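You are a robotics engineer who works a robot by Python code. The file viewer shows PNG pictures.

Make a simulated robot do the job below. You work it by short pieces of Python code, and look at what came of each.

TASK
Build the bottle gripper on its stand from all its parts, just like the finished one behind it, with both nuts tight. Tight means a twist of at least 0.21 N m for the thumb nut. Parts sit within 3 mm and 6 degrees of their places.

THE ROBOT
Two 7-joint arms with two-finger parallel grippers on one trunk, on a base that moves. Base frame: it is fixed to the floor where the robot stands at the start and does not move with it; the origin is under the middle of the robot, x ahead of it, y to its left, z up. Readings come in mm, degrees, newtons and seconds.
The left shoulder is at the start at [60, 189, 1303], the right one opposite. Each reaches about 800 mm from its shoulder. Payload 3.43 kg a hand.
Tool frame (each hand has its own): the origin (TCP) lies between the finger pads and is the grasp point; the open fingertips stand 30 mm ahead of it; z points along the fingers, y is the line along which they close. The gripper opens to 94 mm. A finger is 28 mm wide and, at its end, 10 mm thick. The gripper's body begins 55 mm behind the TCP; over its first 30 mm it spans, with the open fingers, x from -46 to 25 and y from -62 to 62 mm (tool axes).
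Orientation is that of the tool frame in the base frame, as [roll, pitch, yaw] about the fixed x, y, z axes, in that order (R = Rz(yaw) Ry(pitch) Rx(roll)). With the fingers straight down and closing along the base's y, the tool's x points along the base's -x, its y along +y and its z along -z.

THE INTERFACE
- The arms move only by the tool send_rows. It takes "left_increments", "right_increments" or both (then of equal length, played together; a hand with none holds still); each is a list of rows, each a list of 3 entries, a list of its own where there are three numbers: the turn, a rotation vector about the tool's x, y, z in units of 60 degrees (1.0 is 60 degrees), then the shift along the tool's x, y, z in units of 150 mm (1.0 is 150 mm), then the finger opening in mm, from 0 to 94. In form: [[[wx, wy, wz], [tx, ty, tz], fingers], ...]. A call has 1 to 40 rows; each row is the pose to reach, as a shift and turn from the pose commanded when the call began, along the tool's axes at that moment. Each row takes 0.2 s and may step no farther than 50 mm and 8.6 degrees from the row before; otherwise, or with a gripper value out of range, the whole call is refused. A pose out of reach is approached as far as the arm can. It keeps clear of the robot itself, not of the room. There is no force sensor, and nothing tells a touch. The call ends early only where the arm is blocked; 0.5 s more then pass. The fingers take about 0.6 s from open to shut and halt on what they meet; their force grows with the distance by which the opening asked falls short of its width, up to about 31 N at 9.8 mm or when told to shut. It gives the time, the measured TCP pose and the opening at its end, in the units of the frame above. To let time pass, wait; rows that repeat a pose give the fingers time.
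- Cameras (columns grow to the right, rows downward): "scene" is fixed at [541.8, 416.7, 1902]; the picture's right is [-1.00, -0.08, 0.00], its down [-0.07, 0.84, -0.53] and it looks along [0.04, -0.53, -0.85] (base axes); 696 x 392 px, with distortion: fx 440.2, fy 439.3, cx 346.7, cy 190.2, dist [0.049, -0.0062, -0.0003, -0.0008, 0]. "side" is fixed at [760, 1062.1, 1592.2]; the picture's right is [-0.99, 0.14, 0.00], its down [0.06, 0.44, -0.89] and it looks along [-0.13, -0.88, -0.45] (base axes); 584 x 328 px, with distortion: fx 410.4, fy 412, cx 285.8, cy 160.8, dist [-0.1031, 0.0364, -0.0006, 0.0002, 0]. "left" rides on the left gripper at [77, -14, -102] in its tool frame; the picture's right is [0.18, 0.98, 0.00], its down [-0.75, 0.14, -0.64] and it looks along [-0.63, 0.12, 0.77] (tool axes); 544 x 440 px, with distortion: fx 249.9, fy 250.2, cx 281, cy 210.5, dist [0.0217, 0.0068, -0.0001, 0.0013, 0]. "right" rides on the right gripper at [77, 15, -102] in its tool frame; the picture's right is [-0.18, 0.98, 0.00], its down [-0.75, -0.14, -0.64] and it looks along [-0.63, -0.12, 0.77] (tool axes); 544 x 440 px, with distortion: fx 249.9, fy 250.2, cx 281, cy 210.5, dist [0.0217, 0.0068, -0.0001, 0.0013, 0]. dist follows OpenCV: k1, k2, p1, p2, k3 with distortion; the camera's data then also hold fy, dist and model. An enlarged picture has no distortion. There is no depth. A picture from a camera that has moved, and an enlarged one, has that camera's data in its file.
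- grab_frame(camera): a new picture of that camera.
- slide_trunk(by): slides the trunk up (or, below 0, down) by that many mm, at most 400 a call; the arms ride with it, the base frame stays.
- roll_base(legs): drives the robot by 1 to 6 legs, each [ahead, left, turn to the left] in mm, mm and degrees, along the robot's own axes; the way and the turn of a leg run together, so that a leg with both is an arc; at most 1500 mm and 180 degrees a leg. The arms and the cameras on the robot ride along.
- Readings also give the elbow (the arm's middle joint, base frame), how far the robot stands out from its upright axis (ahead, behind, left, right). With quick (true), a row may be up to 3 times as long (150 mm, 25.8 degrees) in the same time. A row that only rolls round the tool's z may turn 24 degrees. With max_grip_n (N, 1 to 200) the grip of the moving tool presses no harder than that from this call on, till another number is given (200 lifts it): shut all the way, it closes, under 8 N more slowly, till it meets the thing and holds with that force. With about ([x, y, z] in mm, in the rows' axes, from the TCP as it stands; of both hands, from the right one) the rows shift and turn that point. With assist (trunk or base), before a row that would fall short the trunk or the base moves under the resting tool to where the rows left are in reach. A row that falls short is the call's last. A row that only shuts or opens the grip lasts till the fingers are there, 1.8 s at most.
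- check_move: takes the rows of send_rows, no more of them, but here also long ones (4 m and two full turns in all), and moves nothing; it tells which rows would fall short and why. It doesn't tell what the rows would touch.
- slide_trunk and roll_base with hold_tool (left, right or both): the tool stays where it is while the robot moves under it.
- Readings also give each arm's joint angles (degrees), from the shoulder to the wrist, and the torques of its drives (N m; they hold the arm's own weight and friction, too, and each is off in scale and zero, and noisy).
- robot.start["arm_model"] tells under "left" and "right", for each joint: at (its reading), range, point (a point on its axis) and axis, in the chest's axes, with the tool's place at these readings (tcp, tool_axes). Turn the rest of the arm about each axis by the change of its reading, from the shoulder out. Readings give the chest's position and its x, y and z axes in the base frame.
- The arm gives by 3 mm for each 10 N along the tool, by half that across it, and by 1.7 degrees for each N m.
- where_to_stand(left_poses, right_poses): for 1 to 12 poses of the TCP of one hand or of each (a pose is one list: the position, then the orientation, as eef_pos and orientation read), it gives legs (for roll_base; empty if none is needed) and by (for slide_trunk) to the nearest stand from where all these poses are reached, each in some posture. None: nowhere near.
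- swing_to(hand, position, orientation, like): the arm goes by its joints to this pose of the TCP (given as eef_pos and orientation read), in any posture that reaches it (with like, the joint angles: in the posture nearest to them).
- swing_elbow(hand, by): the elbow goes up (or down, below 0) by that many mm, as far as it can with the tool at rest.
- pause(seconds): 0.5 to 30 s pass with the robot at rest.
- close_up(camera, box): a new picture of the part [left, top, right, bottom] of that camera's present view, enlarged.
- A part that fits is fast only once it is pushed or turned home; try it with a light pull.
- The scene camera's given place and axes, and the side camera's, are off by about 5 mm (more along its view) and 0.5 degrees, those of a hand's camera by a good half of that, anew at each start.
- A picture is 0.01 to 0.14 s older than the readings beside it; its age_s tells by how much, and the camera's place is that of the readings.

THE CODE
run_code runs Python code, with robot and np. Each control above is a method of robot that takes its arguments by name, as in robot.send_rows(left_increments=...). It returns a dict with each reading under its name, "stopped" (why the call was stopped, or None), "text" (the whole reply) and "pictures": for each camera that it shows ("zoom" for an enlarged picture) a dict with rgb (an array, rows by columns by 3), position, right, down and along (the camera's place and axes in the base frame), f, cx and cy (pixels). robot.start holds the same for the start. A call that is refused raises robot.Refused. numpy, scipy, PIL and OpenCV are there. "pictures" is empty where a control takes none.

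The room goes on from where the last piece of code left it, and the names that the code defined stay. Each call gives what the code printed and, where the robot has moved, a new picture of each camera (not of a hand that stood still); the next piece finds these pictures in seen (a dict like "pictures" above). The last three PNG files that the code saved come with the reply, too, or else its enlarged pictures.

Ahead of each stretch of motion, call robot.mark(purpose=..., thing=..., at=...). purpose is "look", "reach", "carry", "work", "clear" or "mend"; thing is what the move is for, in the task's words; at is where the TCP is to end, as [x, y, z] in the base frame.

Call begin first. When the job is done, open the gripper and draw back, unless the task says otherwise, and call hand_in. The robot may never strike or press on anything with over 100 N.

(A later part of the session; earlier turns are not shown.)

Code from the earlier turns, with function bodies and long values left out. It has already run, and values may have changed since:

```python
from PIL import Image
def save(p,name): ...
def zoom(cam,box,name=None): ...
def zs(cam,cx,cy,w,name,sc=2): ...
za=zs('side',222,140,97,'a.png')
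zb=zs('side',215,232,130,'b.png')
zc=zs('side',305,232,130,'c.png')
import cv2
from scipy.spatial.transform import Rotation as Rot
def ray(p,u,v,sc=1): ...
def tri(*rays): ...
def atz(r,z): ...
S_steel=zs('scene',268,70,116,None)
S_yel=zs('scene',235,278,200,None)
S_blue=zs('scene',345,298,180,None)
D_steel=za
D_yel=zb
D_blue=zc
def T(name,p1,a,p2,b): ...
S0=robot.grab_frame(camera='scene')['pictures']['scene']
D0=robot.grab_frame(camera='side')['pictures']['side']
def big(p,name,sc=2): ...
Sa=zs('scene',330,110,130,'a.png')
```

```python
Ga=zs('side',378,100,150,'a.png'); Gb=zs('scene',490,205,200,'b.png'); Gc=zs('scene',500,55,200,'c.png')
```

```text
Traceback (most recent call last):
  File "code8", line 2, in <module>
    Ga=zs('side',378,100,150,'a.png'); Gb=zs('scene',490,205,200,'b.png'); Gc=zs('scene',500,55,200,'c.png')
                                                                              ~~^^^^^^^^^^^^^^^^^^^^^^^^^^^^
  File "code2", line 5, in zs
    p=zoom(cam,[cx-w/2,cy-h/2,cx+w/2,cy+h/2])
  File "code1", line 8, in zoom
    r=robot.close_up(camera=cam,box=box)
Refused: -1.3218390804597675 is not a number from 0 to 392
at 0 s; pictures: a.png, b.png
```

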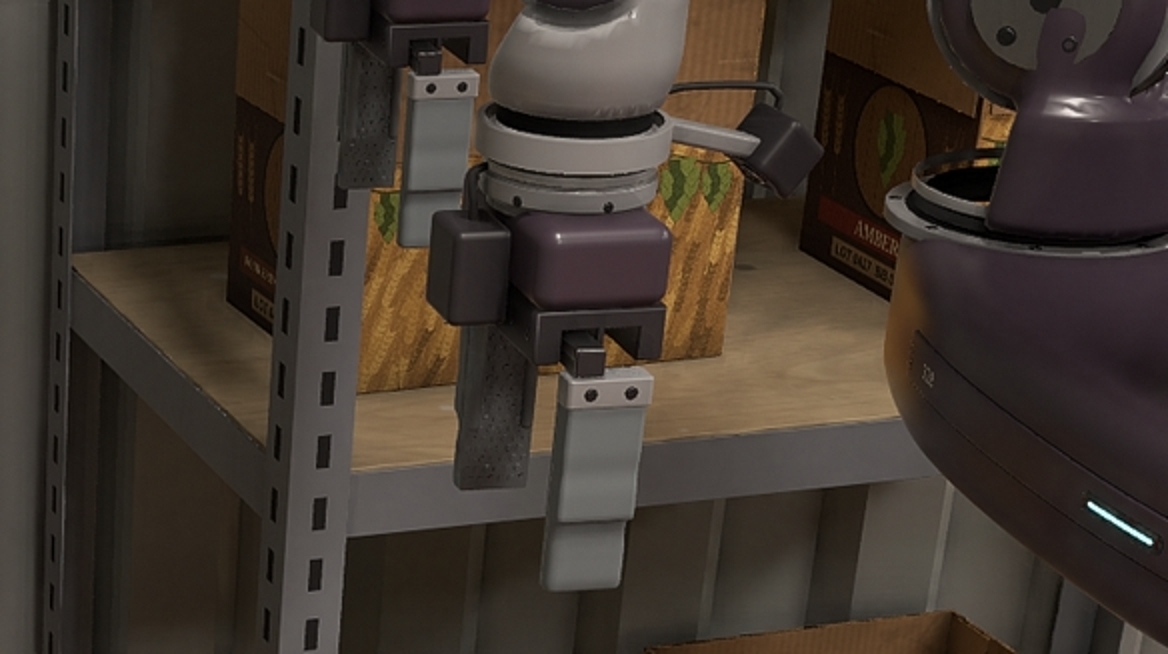

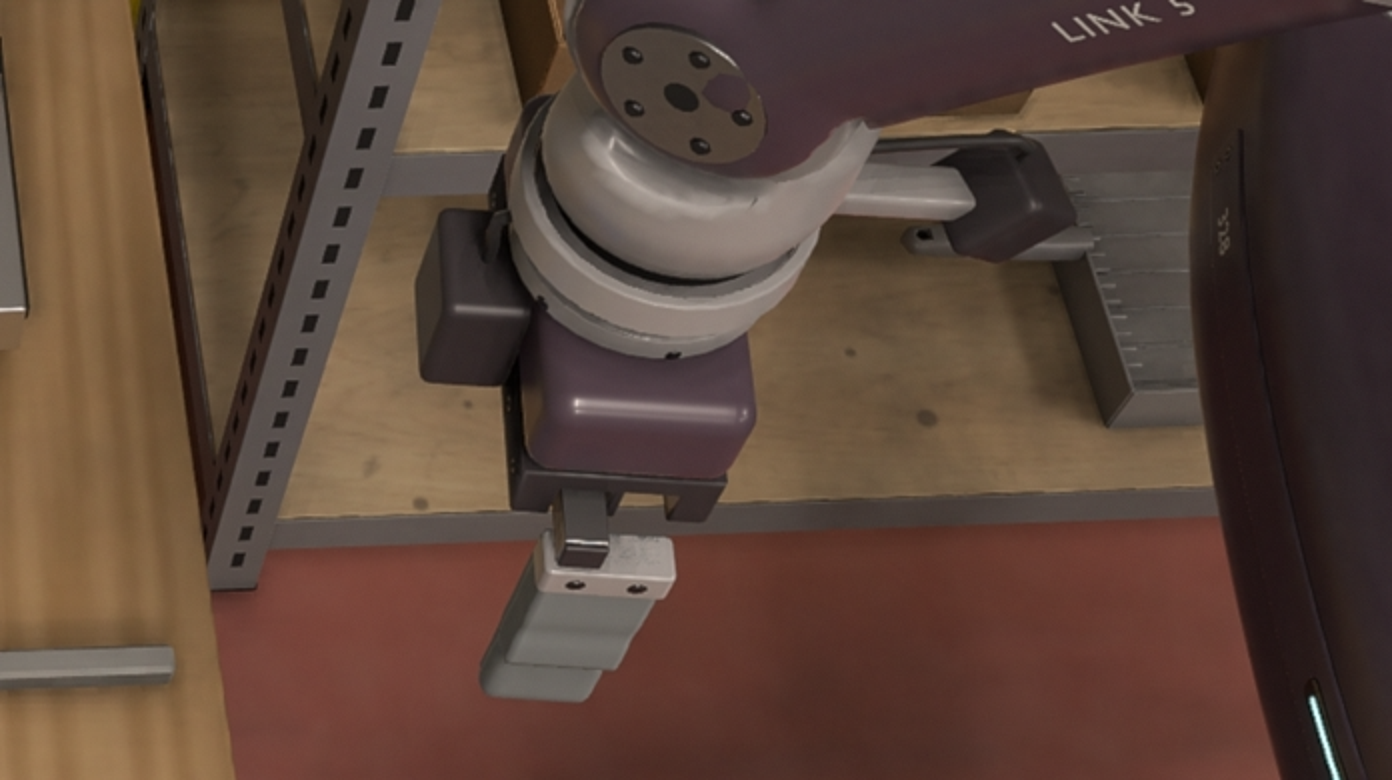

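```python
L0=robot.grab_frame(camera='left')['pictures']['left']; R0=robot.grab_frame(camera='right')['pictures']['right']
Lz=zs('left',272,220,544,'a.png',2); Rz=zs('right',272,220,544,'b.png',2)
Gc=zs('scene',400,330,220,'c.png')
```

```text
at 0 s; pictures: a.png, b.png, c.png
```

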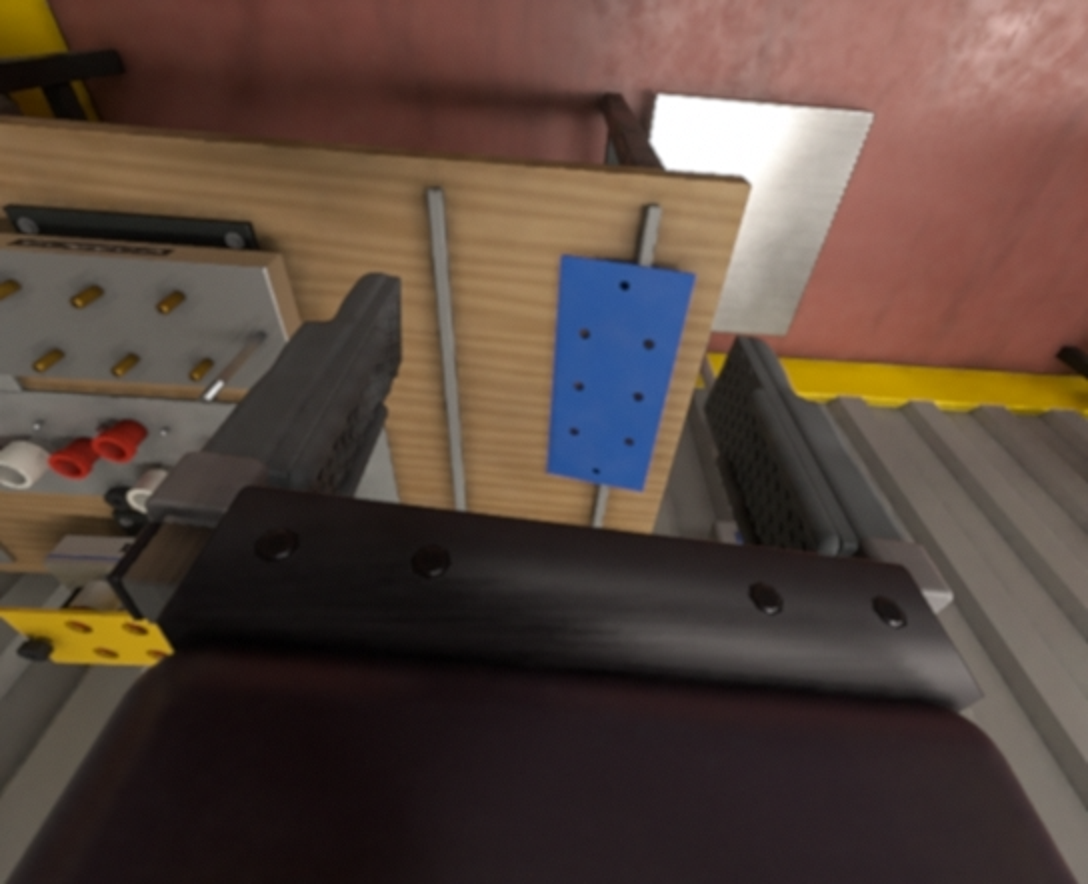

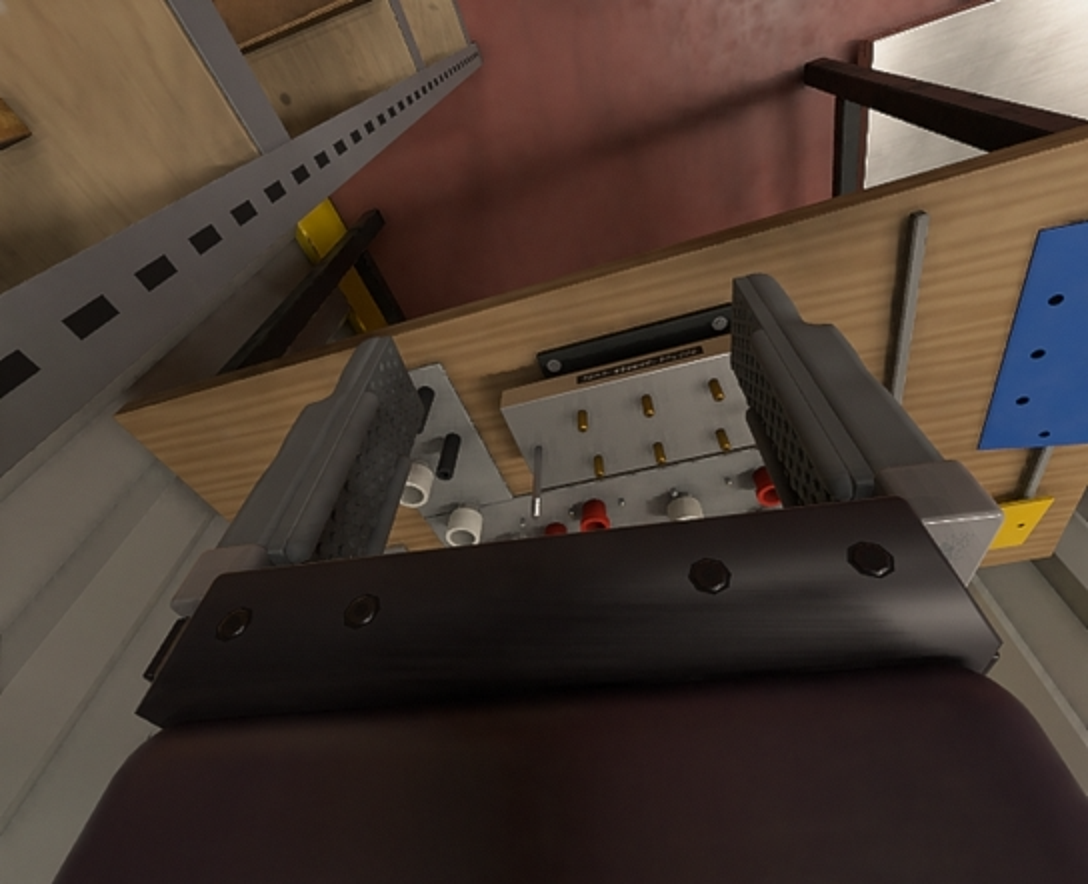

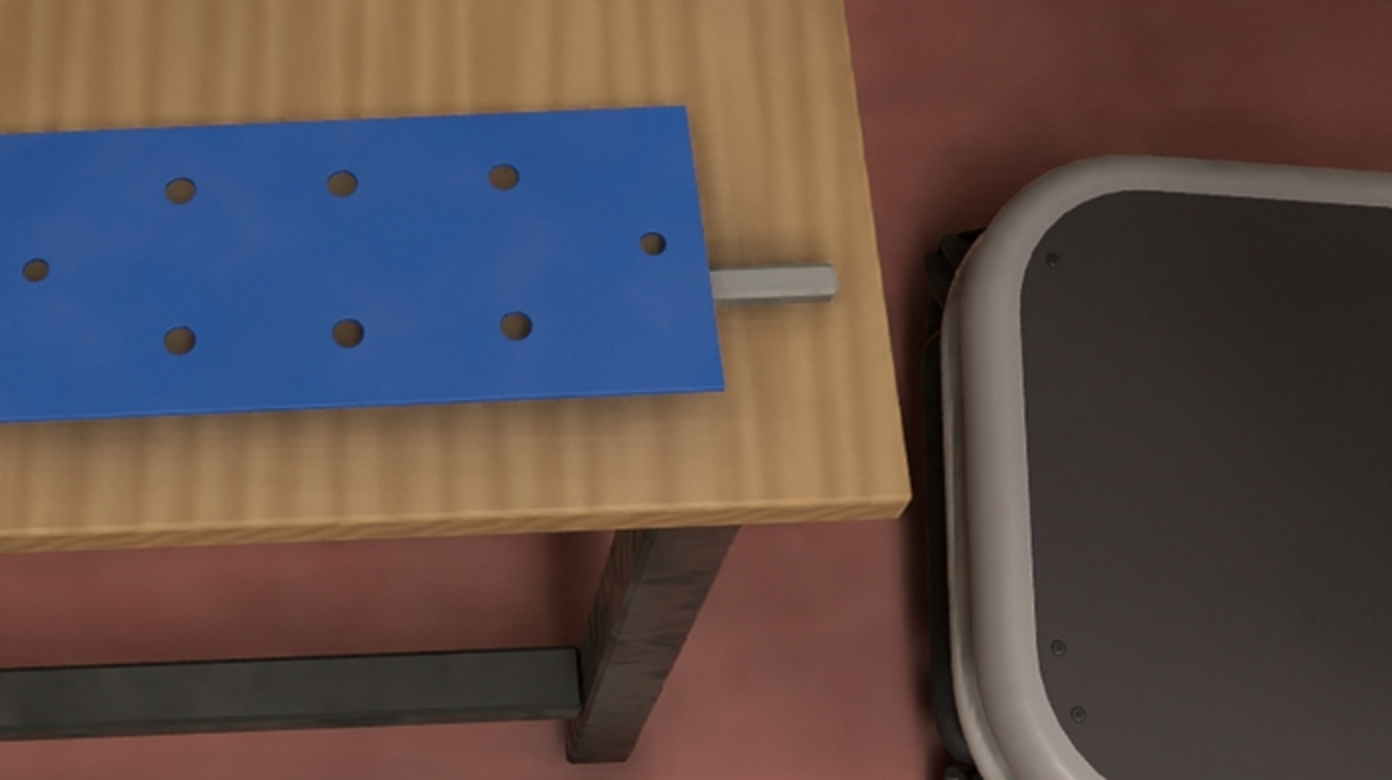

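```python
import time
Sm1=zs('scene',366,135,116,'a.png'); Sm2=zs('scene',366,175,116,'b.png'); Dm=zs('side',290,152,110,'c.png')
```

```text
at 0 s; pictures: a.png, b.png, c.png
```

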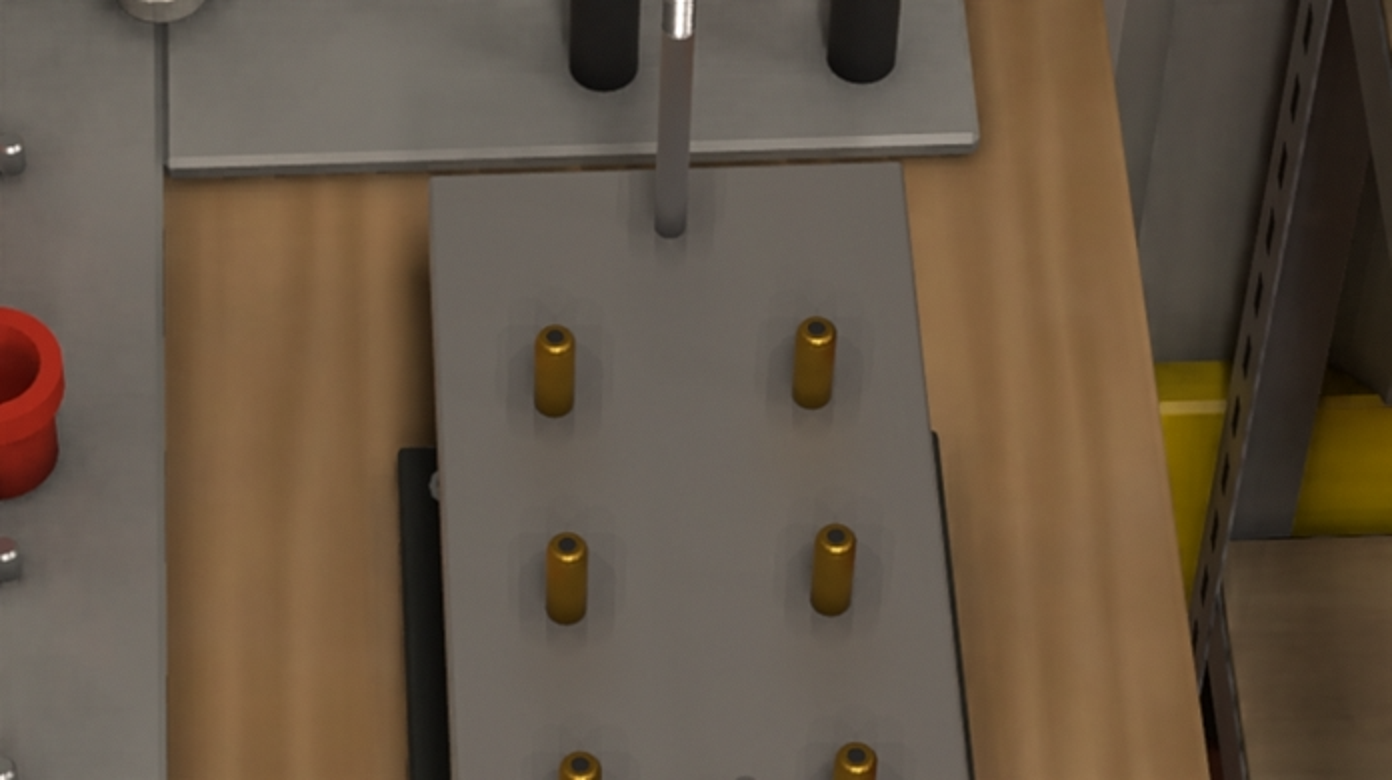

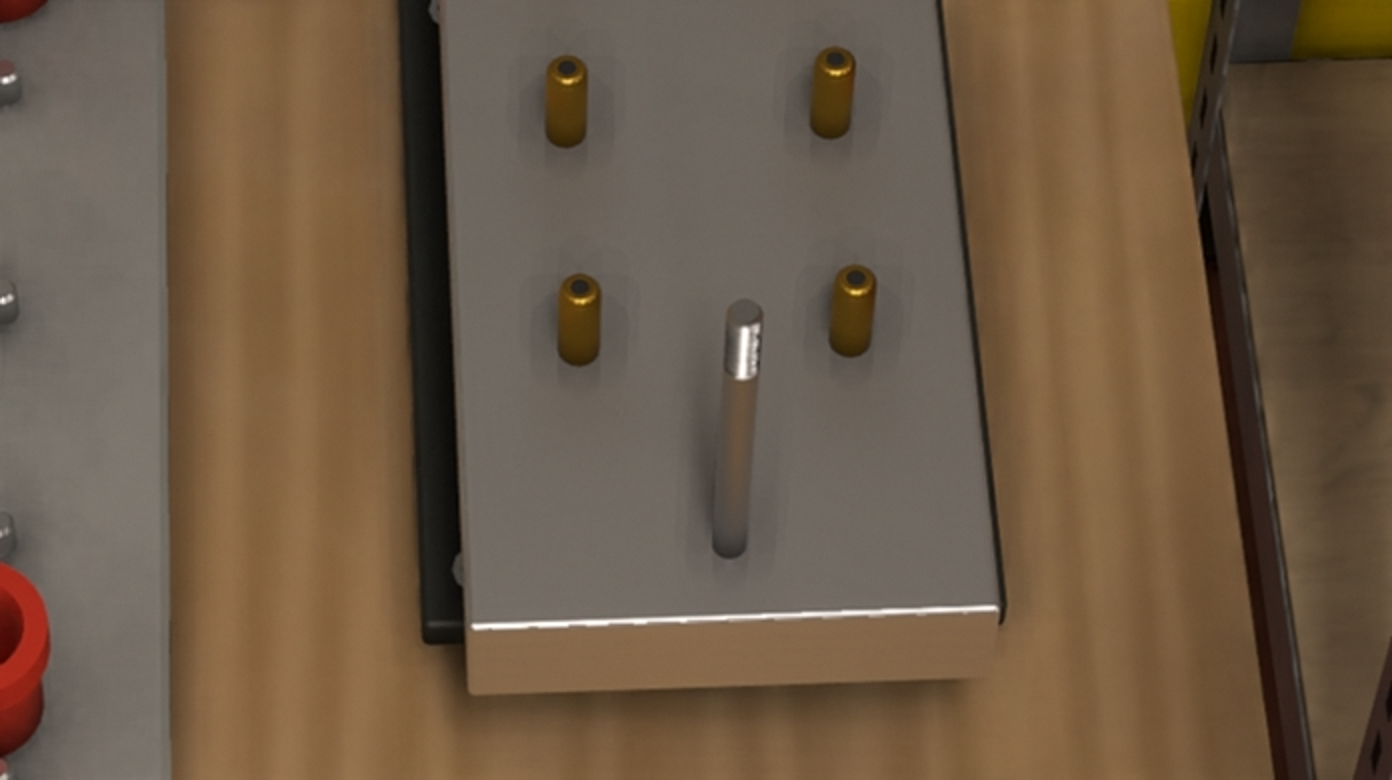

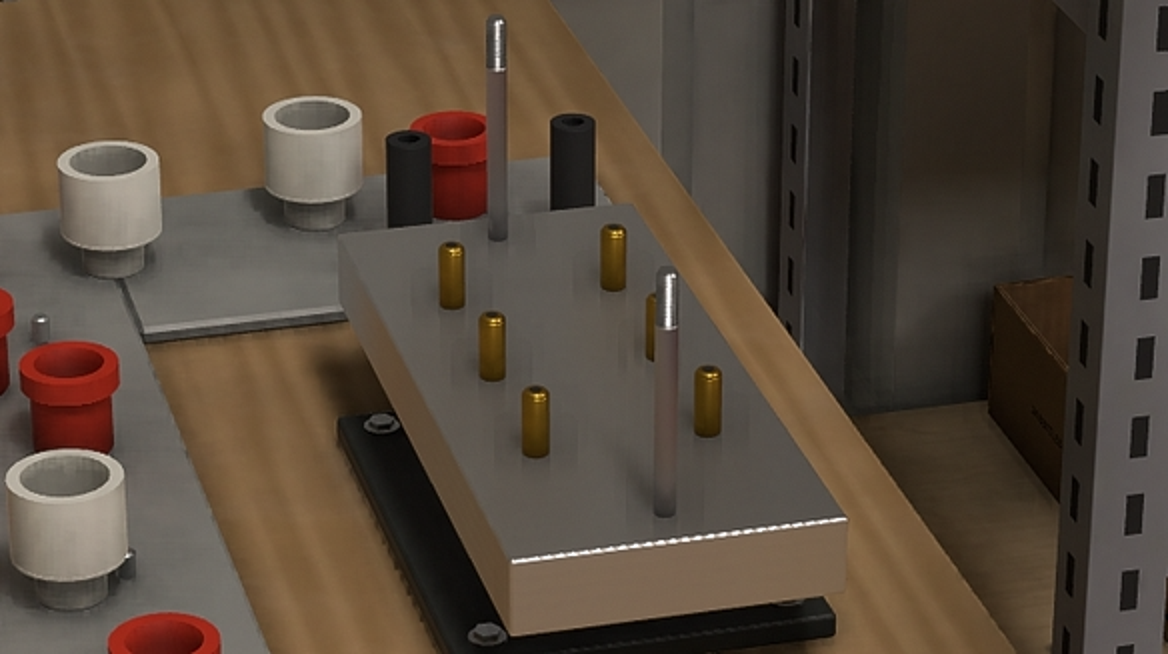

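```python
Rm=zs('right',315,215,140,'a.png'); Lm=zs('left',80,160,160,'b.png'); Lb=zs('left',310,185,170,'c.png')
print(Rm['rgb'].shape)
```

```text
(442, 544, 3)
at 0 s; pictures: a.png, b.png, c.png
```

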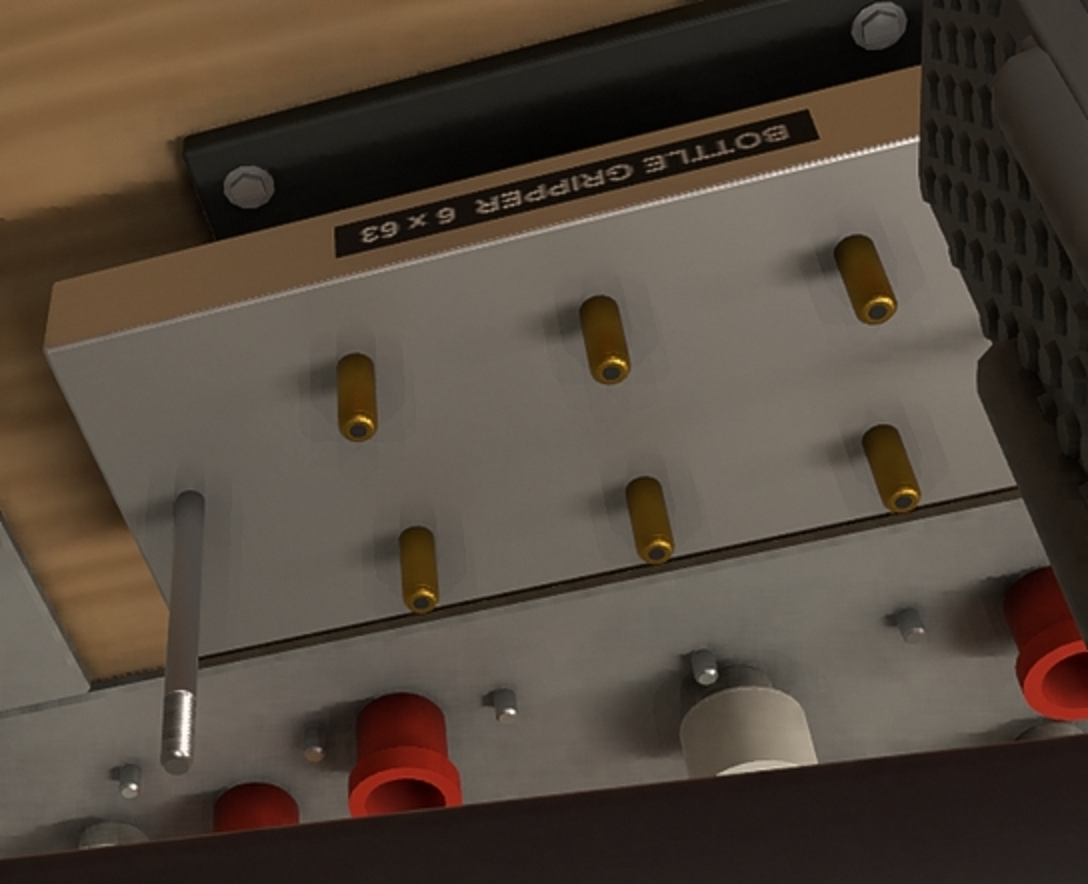

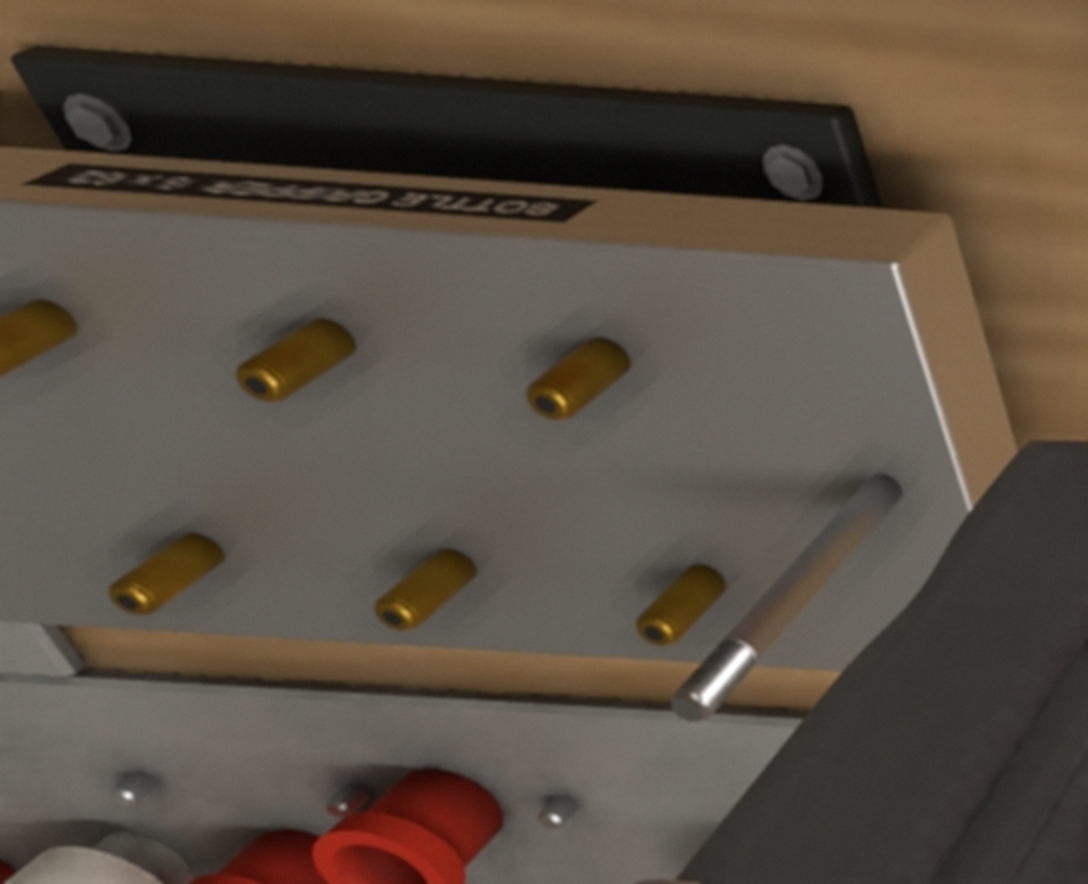

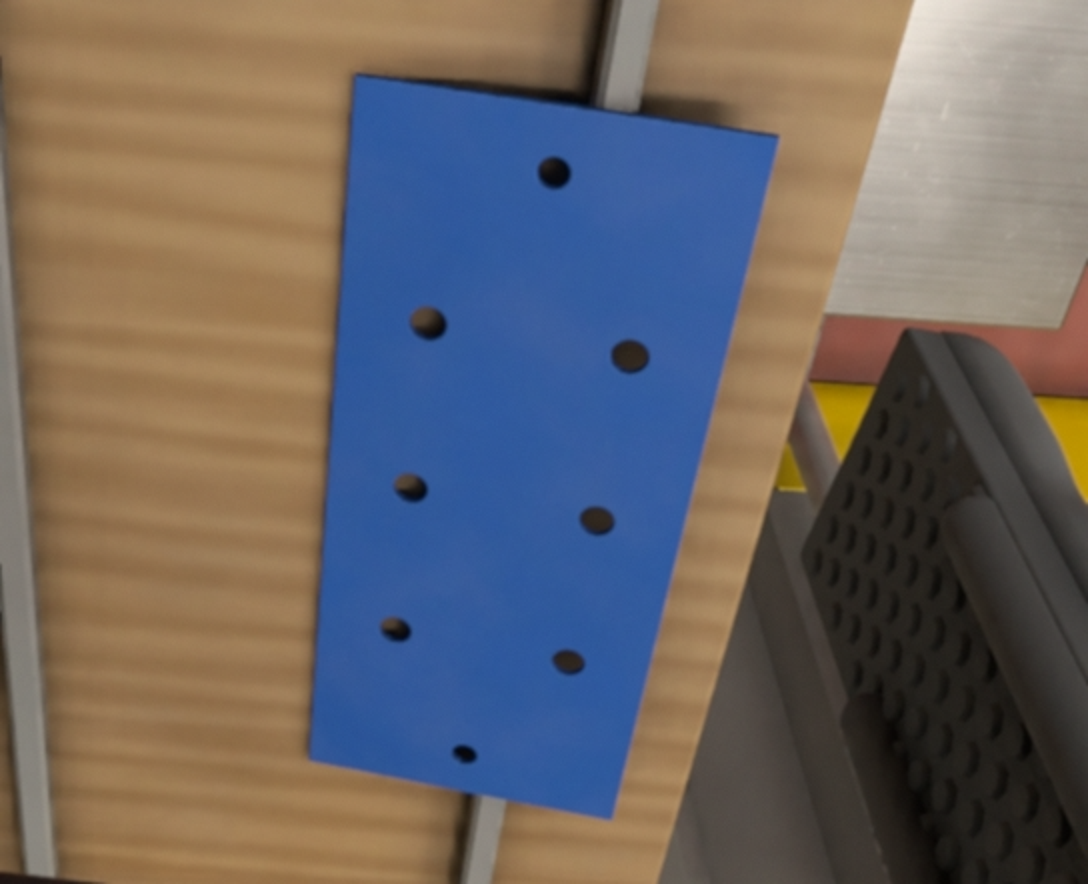

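```python
Rb=zs('right',470,170,148,'a.png'); Smod=zs('scene',228,122,190,'b.png'); Dmod=zs('side',190,153,130,'c.png')
```

```text
at 0 s; pictures: a.png, b.png, c.png
```

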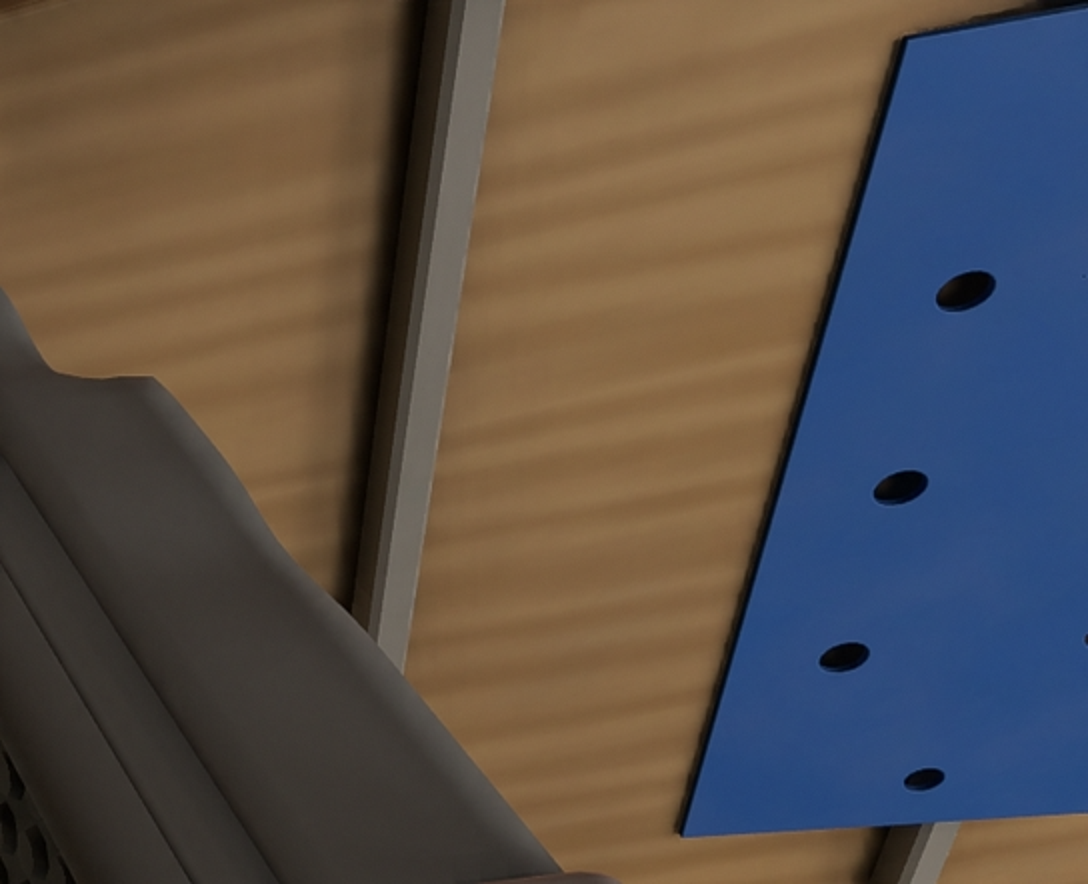

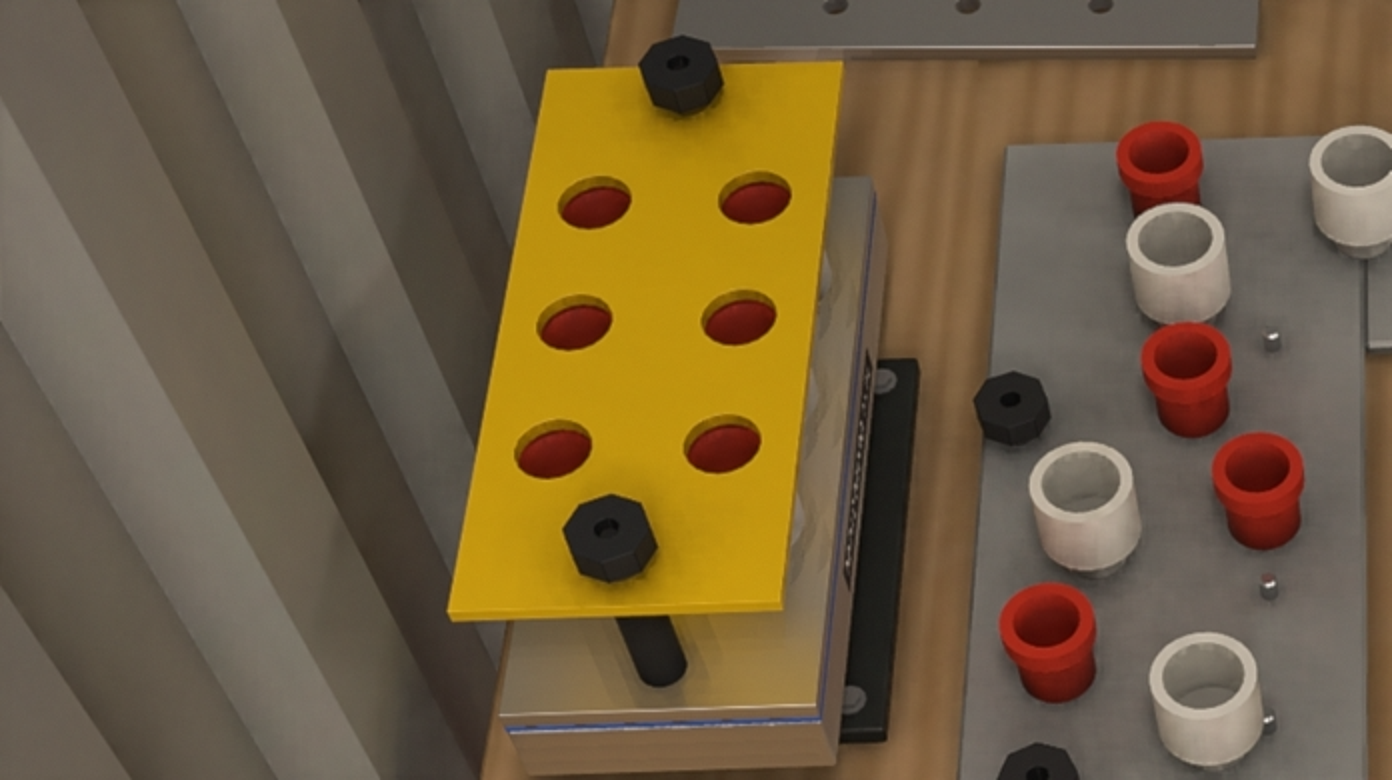

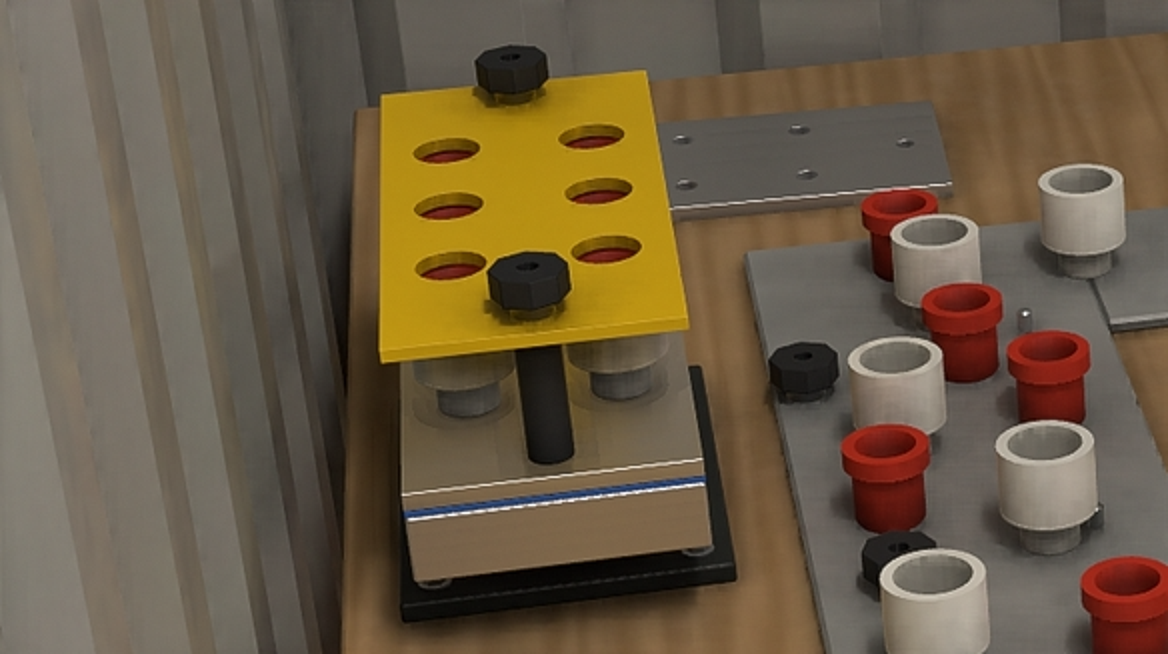

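```python
from scipy.optimize import least_squares
def cax(p):
    M=np.array([p['right'],p['down'],p['along']],float).T
    U,_,Vt=np.linalg.svd(M); return U@Vt
OBS=[]  # (cam, pos, R, xn, yn, f, obj, feat, sigma_px)
def add(cam,p,obj,d,sc=2,sig=0.6):
    R=cax(p)
    for k,(u,v) in d.items():
        u=(u+0.5)/sc-0.5; v=(v+0.5)/sc-0.5
        OBS.append((cam,np.array(p['position'],float),R,(u-p['cx'])/p['f'],(v-p['cy'])/p['f'],p['f'],obj,k,sig*(2 if k[0]=='c' and obj=='man' else 1)))
N=lambda i,j:('n',i,j); C=lambda i,j:('c',i,j); H=lambda j:('h',j)
add('scene',Sm1,'man',{N(1,-1):(555,337),N(-1,-1):(817,328),N(1,0):(567,545),N(-1,0):(835,536),C(1,-1):(430,178),C(-1,-1):(902,163)})
add('scene',Sm2,'man',{N(1,1):(580,287),N(-1,1):(856,277),H(1):(744,312),C(1,1):(471,628),C(-1,1):(999,608)})
add('scene',Sa,'man',{H(-1):(1064,282)},sig=1.2)
add('side',Dm,'man',{N(1,-1):(452,245),N(-1,-1):(614,227),N(1,0):(492,316),N(1,1):(536,390),N(-1,1):(708,370),H(-1):(496,18),H(1):(667,271),C(1,-1):(338,236),C(-1,-1):(630,204),C(1,1):(512,562),C(-1,1):(846,519)})
add('right',Rm,'man',{N(-1,-1):(358,430),N(-1,0):(611,372),N(-1,1):(877,311),N(1,-1):(421,602),N(1,0):(657,552),N(1,1):(903,501),H(-1):(175,765),C(-1,-1):(46,351)})
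add('left',Lm,'man',{N(-1,0):(257,385),N(-1,1):(547,404),N(1,-1):(128,601),N(1,0):(392,618),N(1,1):(654,633),H(1):(690,708),C(-1,1):(895,265)})
kb=[C(1,1),C(1,-1),C(-1,-1),C(-1,1),H(1),H(-1),N(1,1),N(1,0),N(1,-1),N(-1,1),N(-1,0),N(-1,-1)]
add('scene',S_blue,'blue',dict(zip(kb,[(259,322),(1103,287),(1151,630),(239,668),(312,486),(1064,454),(488,389),(685,381),(882,372),(487,572),(692,563),(897,554)])))
add('side',D_blue,'blue',dict(zip(kb,[(115,346),(863,226),(995,366),(183,502),(205,410),(873,299),(344,345),(520,316),(692,288),(389,425),(573,394),(753,363)])))
add('left',Lb,'blue',dict(zip(kb,[(310,760),(356,75),(778,136),(612,819),(464,754),(554,172),(395,629),(410,487),(428,322),(568,662),(597,520),(630,356)])))
add('right',Rb,'blue',{C(1,-1):(905,39),C(1,1):(684,837),N(1,-1):(965,291),N(1,0):(900,487),N(1,1):(844,657),H(1):(924,779)})
ky=[C(1,-1),C(-1,-1),C(-1,1),C(1,1),H(-1),H(1),N(1,-1),N(1,0),N(1,1),N(-1,-1),N(-1,0),N(-1,1)]
add('scene',S_yel,'yel',dict(zip(ky,[(524,41),(820,13),(758,729),(419,750),(665,71),(593,682),(570,209),(549,367),(526,534),(731,195),(715,353),(698,521)])))
add('side',D_yel,'yel',dict(zip(ky,[(277,142),(588,65),(673,518),(297,619),(436,130),(481,527),(360,234),(367,336),(375,448),(531,190),(547,290),(563,398)])))
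add('scene',S_steel,'steel',{C(1,1):(244,167),C(1,-1):(1164,162),C(-1,-1):(1144,443),H(1):(281,301),H(-1):(1087,298),N(1,1):(482,228),N(1,0):(694,227),N(1,-1):(907,226),N(-1,1):(456,376),N(-1,0):(673,376),N(-1,-1):(891,375)})
add('side',D_steel,'steel',{C(1,-1):(662,177),C(-1,-1):(689,289),H(-1):(626,233),N(1,-1):(483,215),N(-1,-1):(493,276),N(1,0):(325,229),N(-1,0):(330,290)})
add('scene',Smod,'mod',dict(zip(ky,[(547,70),(841,61),(781,603),(448,611),(678,62),(606,528),(594,202),(574,322),(553,448),(755,197),(739,317),(722,444)])))
add('side',Dmod,'mod',dict(zip(ky,[(381,95),(646,70),(687,317),(379,349),(510,57),(527,266),(447,151),(449,206),(451,265),(591,136),(599,191),(606,249)])))
add('scene',Smod,'mod',{('s',1):(500,717),('s',-1):(817,707),('m',1):(508,732),('m',-1):(822,722)},sig=1.2)
add('side',Dmod,'mod',{('s',1):(402,494),('s',-1):(703,459),('m',1):(408,519),('m',-1):(705,483)},sig=1.2)
def pose(r,h): return np.array(r[h+'_eef_pos'],float),Rot.from_euler('xyz',r[h+'_orientation'],degrees=True).as_matrix()
HP={'L0':pose(robot.start,'left')+(93.8,),'R0':pose(robot.start,'right')+(94.1,)}
add('side',Ga,'L0',{('scr',-1,1):(591,395),('scr',1,1):(631,393)},sig=1.5)
add('scene',Gb,'L0',{('scr',-1,1):(575,584),('scr',1,1):(637,588)},sig=1.5)
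add('side',Ga,'R0',{('scr',-1,1):(431,88),('scr',1,1):(462,87)},sig=1.5)
PAR={'scene':np.zeros(6),'side':np.zeros(6),'left':np.zeros(6),'right':np.zeros(6),
 'man':np.array([550,-341,904,7.]),'steel':np.array([910,-742,844,-83.]),'mod':np.array([950,-300,985,7.]),
 'blue':np.array([575,90,849,-83,0,11.]),'yel':np.array([876,28,850,7,0,7.]),
 'dim':np.array([117.5,118,275,26,85,18,70,80.]),'scr':np.array([7.,15,-48])}
def objpose(o):
    e=[0,0,o[3]] if len(o)==4 else [o[4],o[5],o[3]]
    return o[:3],Rot.from_euler('xyz',e,degrees=True).as_matrix()
def local(P,obj,k):
    S,W,L,hn,hs,hnut,ds,dm=P['dim']
    if k[0]=='n': return np.array([31.5*k[1],63*k[2],hn if obj=='man' else 0])
    if k[0]=='c': return np.array([W/2*k[1],L/2*k[2],0])
    if k[0]=='h': return np.array([0,S*k[1],hs if obj=='man' else hnut if obj=='mod' else 0])
    if k[0]=='s': return np.array([W/2*k[1],L/2,-ds])
    if k[0]=='m': return np.array([W/2*k[1],L/2,-dm])
def world(P,obj,k):
    if obj in HP:
        t,R,w=HP[obj]; s=P['scr']; return t+R@np.array([s[0]*k[1],k[2]*(w/2+s[1]),s[2]])
    t,R=objpose(P[obj]); return t+R@local(P,obj,k)
def corr(P,cam,pos,R):
    c=P[cam]; return pos+R@c[:3], R@Rot.from_rotvec(np.radians(c[3:])).as_matrix()
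def unpack(x):
    P={};i=0
    for k,v in PAR.items(): P[k]=x[i:i+len(v)]; i+=len(v)
    return P
def resid(x,raw=False):
    P=unpack(x); r=[]
    for cam,pos,R,xn,yn,f,obj,k,sig in OBS:
        o,Rc=corr(P,cam,pos,R); q=Rc.T@(world(P,obj,k)-o)
        r+=[(q[0]/q[2]-xn)*f/sig,(q[1]/q[2]-yn)*f/sig]
    if raw: return np.array(r).reshape(-1,2)
    for c in ('scene','side'): r+=list(P[c]/[4,4,7,.4,.4,.4])
    for c in ('left','right'): r+=list(P[c]/[2.2,2.2,3,.25,.25,.25])
    r+=[(P['scr'][1]-15)/1.5,(P['scr'][2]+49)/4]
    return np.array(r)
def solve():
    global PAR,SOL
    x0=np.concatenate(list(PAR.values())); SOL=least_squares(resid,x0,loss='soft_l1',f_scale=2)
    PAR={k:v.copy() for k,v in unpack(SOL.x).items()}
    sd=unpack(np.sqrt(np.diag(np.linalg.inv(SOL.jac.T@SOL.jac))))
    for k in PAR: print(k,PAR[k],'+-',sd[k])
    rr=resid(SOL.x,True); print('rms',np.sqrt((rr**2).mean()))
    for o,e in zip(OBS,rr):
        if np.abs(e).max()>2.5: print(o[0],o[6],o[7],e)
solve()
```

```text
scene [ 3.31  2.53 10.66  0.02 -0.08  0.52] +- [1.24 1.52 1.75 0.06 0.08 0.09]
side [ 1.31  1.39 -5.73 -0.19 -0.13  0.14] +- [2.05 1.83 1.83 0.05 0.09 0.08]
left [-0.96  0.03 -2.81  0.14 -0.07 -0.06] +- [1.25 1.27 1.36 0.1  0.09 0.09]
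right [-0.97 -0.06  0.33  0.01 -0.01 -0.16] +- [1.32 1.33 1.49 0.12 0.1  0.09]
man [ 548.13 -345.25  891.52    6.45] +- [0.86 1.27 1.74 0.11]
steel [ 913.07 -759.55  830.27  -85.7 ] +- [1.49 1.94 1.98 0.14]
mod [ 951.81 -399.83  968.27    6.5 ] +- [1.03 1.72 1.87 0.11]
blue [576.84  86.1  837.07 -83.16   0.2   11.61] +- [0.74 1.32 1.7  0.11 0.1  0.15]
yel [880.44  19.3  836.33   6.36   0.13   7.17] +- [0.86 1.57 1.81 0.11 0.1  0.2 ]
dim [118.1  119.29 275.27  25.12  92.    20.36  65.38  76.23] +- [0.14 0.19 0.28 0.34 0.39 0.33 0.68 0.65]
scr [  7.5   15.59 -50.14] +- [0.4  1.17 1.78]
rms 0.5360613468767008
at 0 s; pictures: none, as the robot has not moved
```

```python
PAR['pitch']=np.array([63.])
def local(P,obj,k):
    S,W,L,hn,hs,hnut,ds,dm=P['dim']; pt=P['pitch'][0]
    if k[0]=='n': return np.array([pt/2*k[1],pt*k[2],hn if obj=='man' else 0])
    if k[0]=='c': return np.array([W/2*k[1],L/2*k[2],0])
    if k[0]=='h': return np.array([0,S*k[1],hs if obj=='man' else hnut if obj=='mod' else 0])
    if k[0]=='s': return np.array([W/2*k[1],L/2,-ds])
    if k[0]=='m': return np.array([W/2*k[1],L/2,-dm])
_res0=resid
def resid(x,raw=False):
    r=_res0(x,raw)
    if raw: return r
    return np.r_[r,(unpack(x)['pitch'][0]-63)/0.3]
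solve()
def cray(cam,p,u,v,sc=2):
    o,d=ray(p,u,v,sc); R=cax(p); o2,R2=corr(PAR,cam,o,R); return o2,R2@R.T@d
def cproj(cam,p,X,sc=2):
    o,R=corr(PAR,cam,np.array(p['position'],float),cax(p)); q=(np.atleast_2d(X)-o)@R
    x=q[:,0]/q[:,2]; y=q[:,1]/q[:,2]
    if p.get('dist') is not None:
        k1,k2,p1,p2,k3=p['dist']; r2=x*x+y*y; m=1+k1*r2+k2*r2*r2
        x,y=x*m+2*p1*x*y+p2*(r2+2*x*x), y*m+p1*(r2+2*y*y)+2*p2*x*y
    uv=np.c_[x*p['f']+p['cx'],y*p.get('fy',p['f'])+p['cy']]
    return ((uv+0.5)*sc-0.5).squeeze()
for n,a,b in [('tab FL',(868,694),(752,492)),('tab BL',(334,717),(325,570)),('tab FR',(783,67),(567,234)),('shelf foot',(843,466),(668,563)),('shelf lvl',(932,178),(692,240))]:
    print(n,*tri(cray('scene',S0,*a),cray('side',D0,*b)))
```

```text
scene [ 3.42  2.53 11.1   0.02 -0.08  0.52] +- [1.35 1.52 2.73 0.06 0.08 0.09]
side [ 1.45  1.28 -5.05 -0.19 -0.13  0.14] +- [2.15 1.9  3.72 0.05 0.09 0.08]
left [-0.98  0.06 -2.78  0.14 -0.07 -0.06] +- [1.25 1.28 1.36 0.1  0.09 0.09]
right [-0.78 -0.03  0.39  0.01 -0.   -0.16] +- [1.61 1.34 1.51 0.12 0.1  0.09]
man [ 548.01 -345.06  891.74    6.46] +- [1.01 1.54 2.03 0.11]
steel [ 912.74 -759.11  830.53  -85.7 ] +- [2.16 2.83 2.32 0.14]
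mod [ 951.46 -399.61  968.44    6.5 ] +- [1.95 2.01 2.03 0.11]
blue [576.7   86.04 837.32 -83.16   0.2   11.61] +- [0.97 1.34 2.08 0.11 0.1  0.15]
yel [880.13  19.28 836.58   6.36   0.13   7.17] +- [1.71 1.57 2.15 0.11 0.1  0.2 ]
dim [118.03 119.22 275.11  25.11  91.94  20.35  65.34  76.18] +- [0.36 0.38 0.82 0.35 0.47 0.34 0.7  0.68]
scr [  7.5   15.54 -50.15] +- [0.4  1.19 1.78]
pitch [62.96] +- [0.19]
rms 0.535985832505195
tab FL [363.46 156.3  827.29] 0.9940496520185659
tab BL [973.55 224.44 820.01] 0.4383240083055612
tab FR [ 486.88 -961.03  817.55] 1.0878587715521641
shelf foot [ 269.49 -560.23    7.74] 0.12876481700988066
shelf lvl [ 264.1  -568.69  938.83] 1.3117473716855972
at 0 s; pictures: none, as the robot has not moved
```

```python
Dt1=zs('side',237,150,97,'a.png'); Dt2=zs('side',237,180,97,'b.png'); Db=zs('side',450,230,260,'c.png')
```

```text
at 0 s; pictures: a.png, b.png, c.png
```

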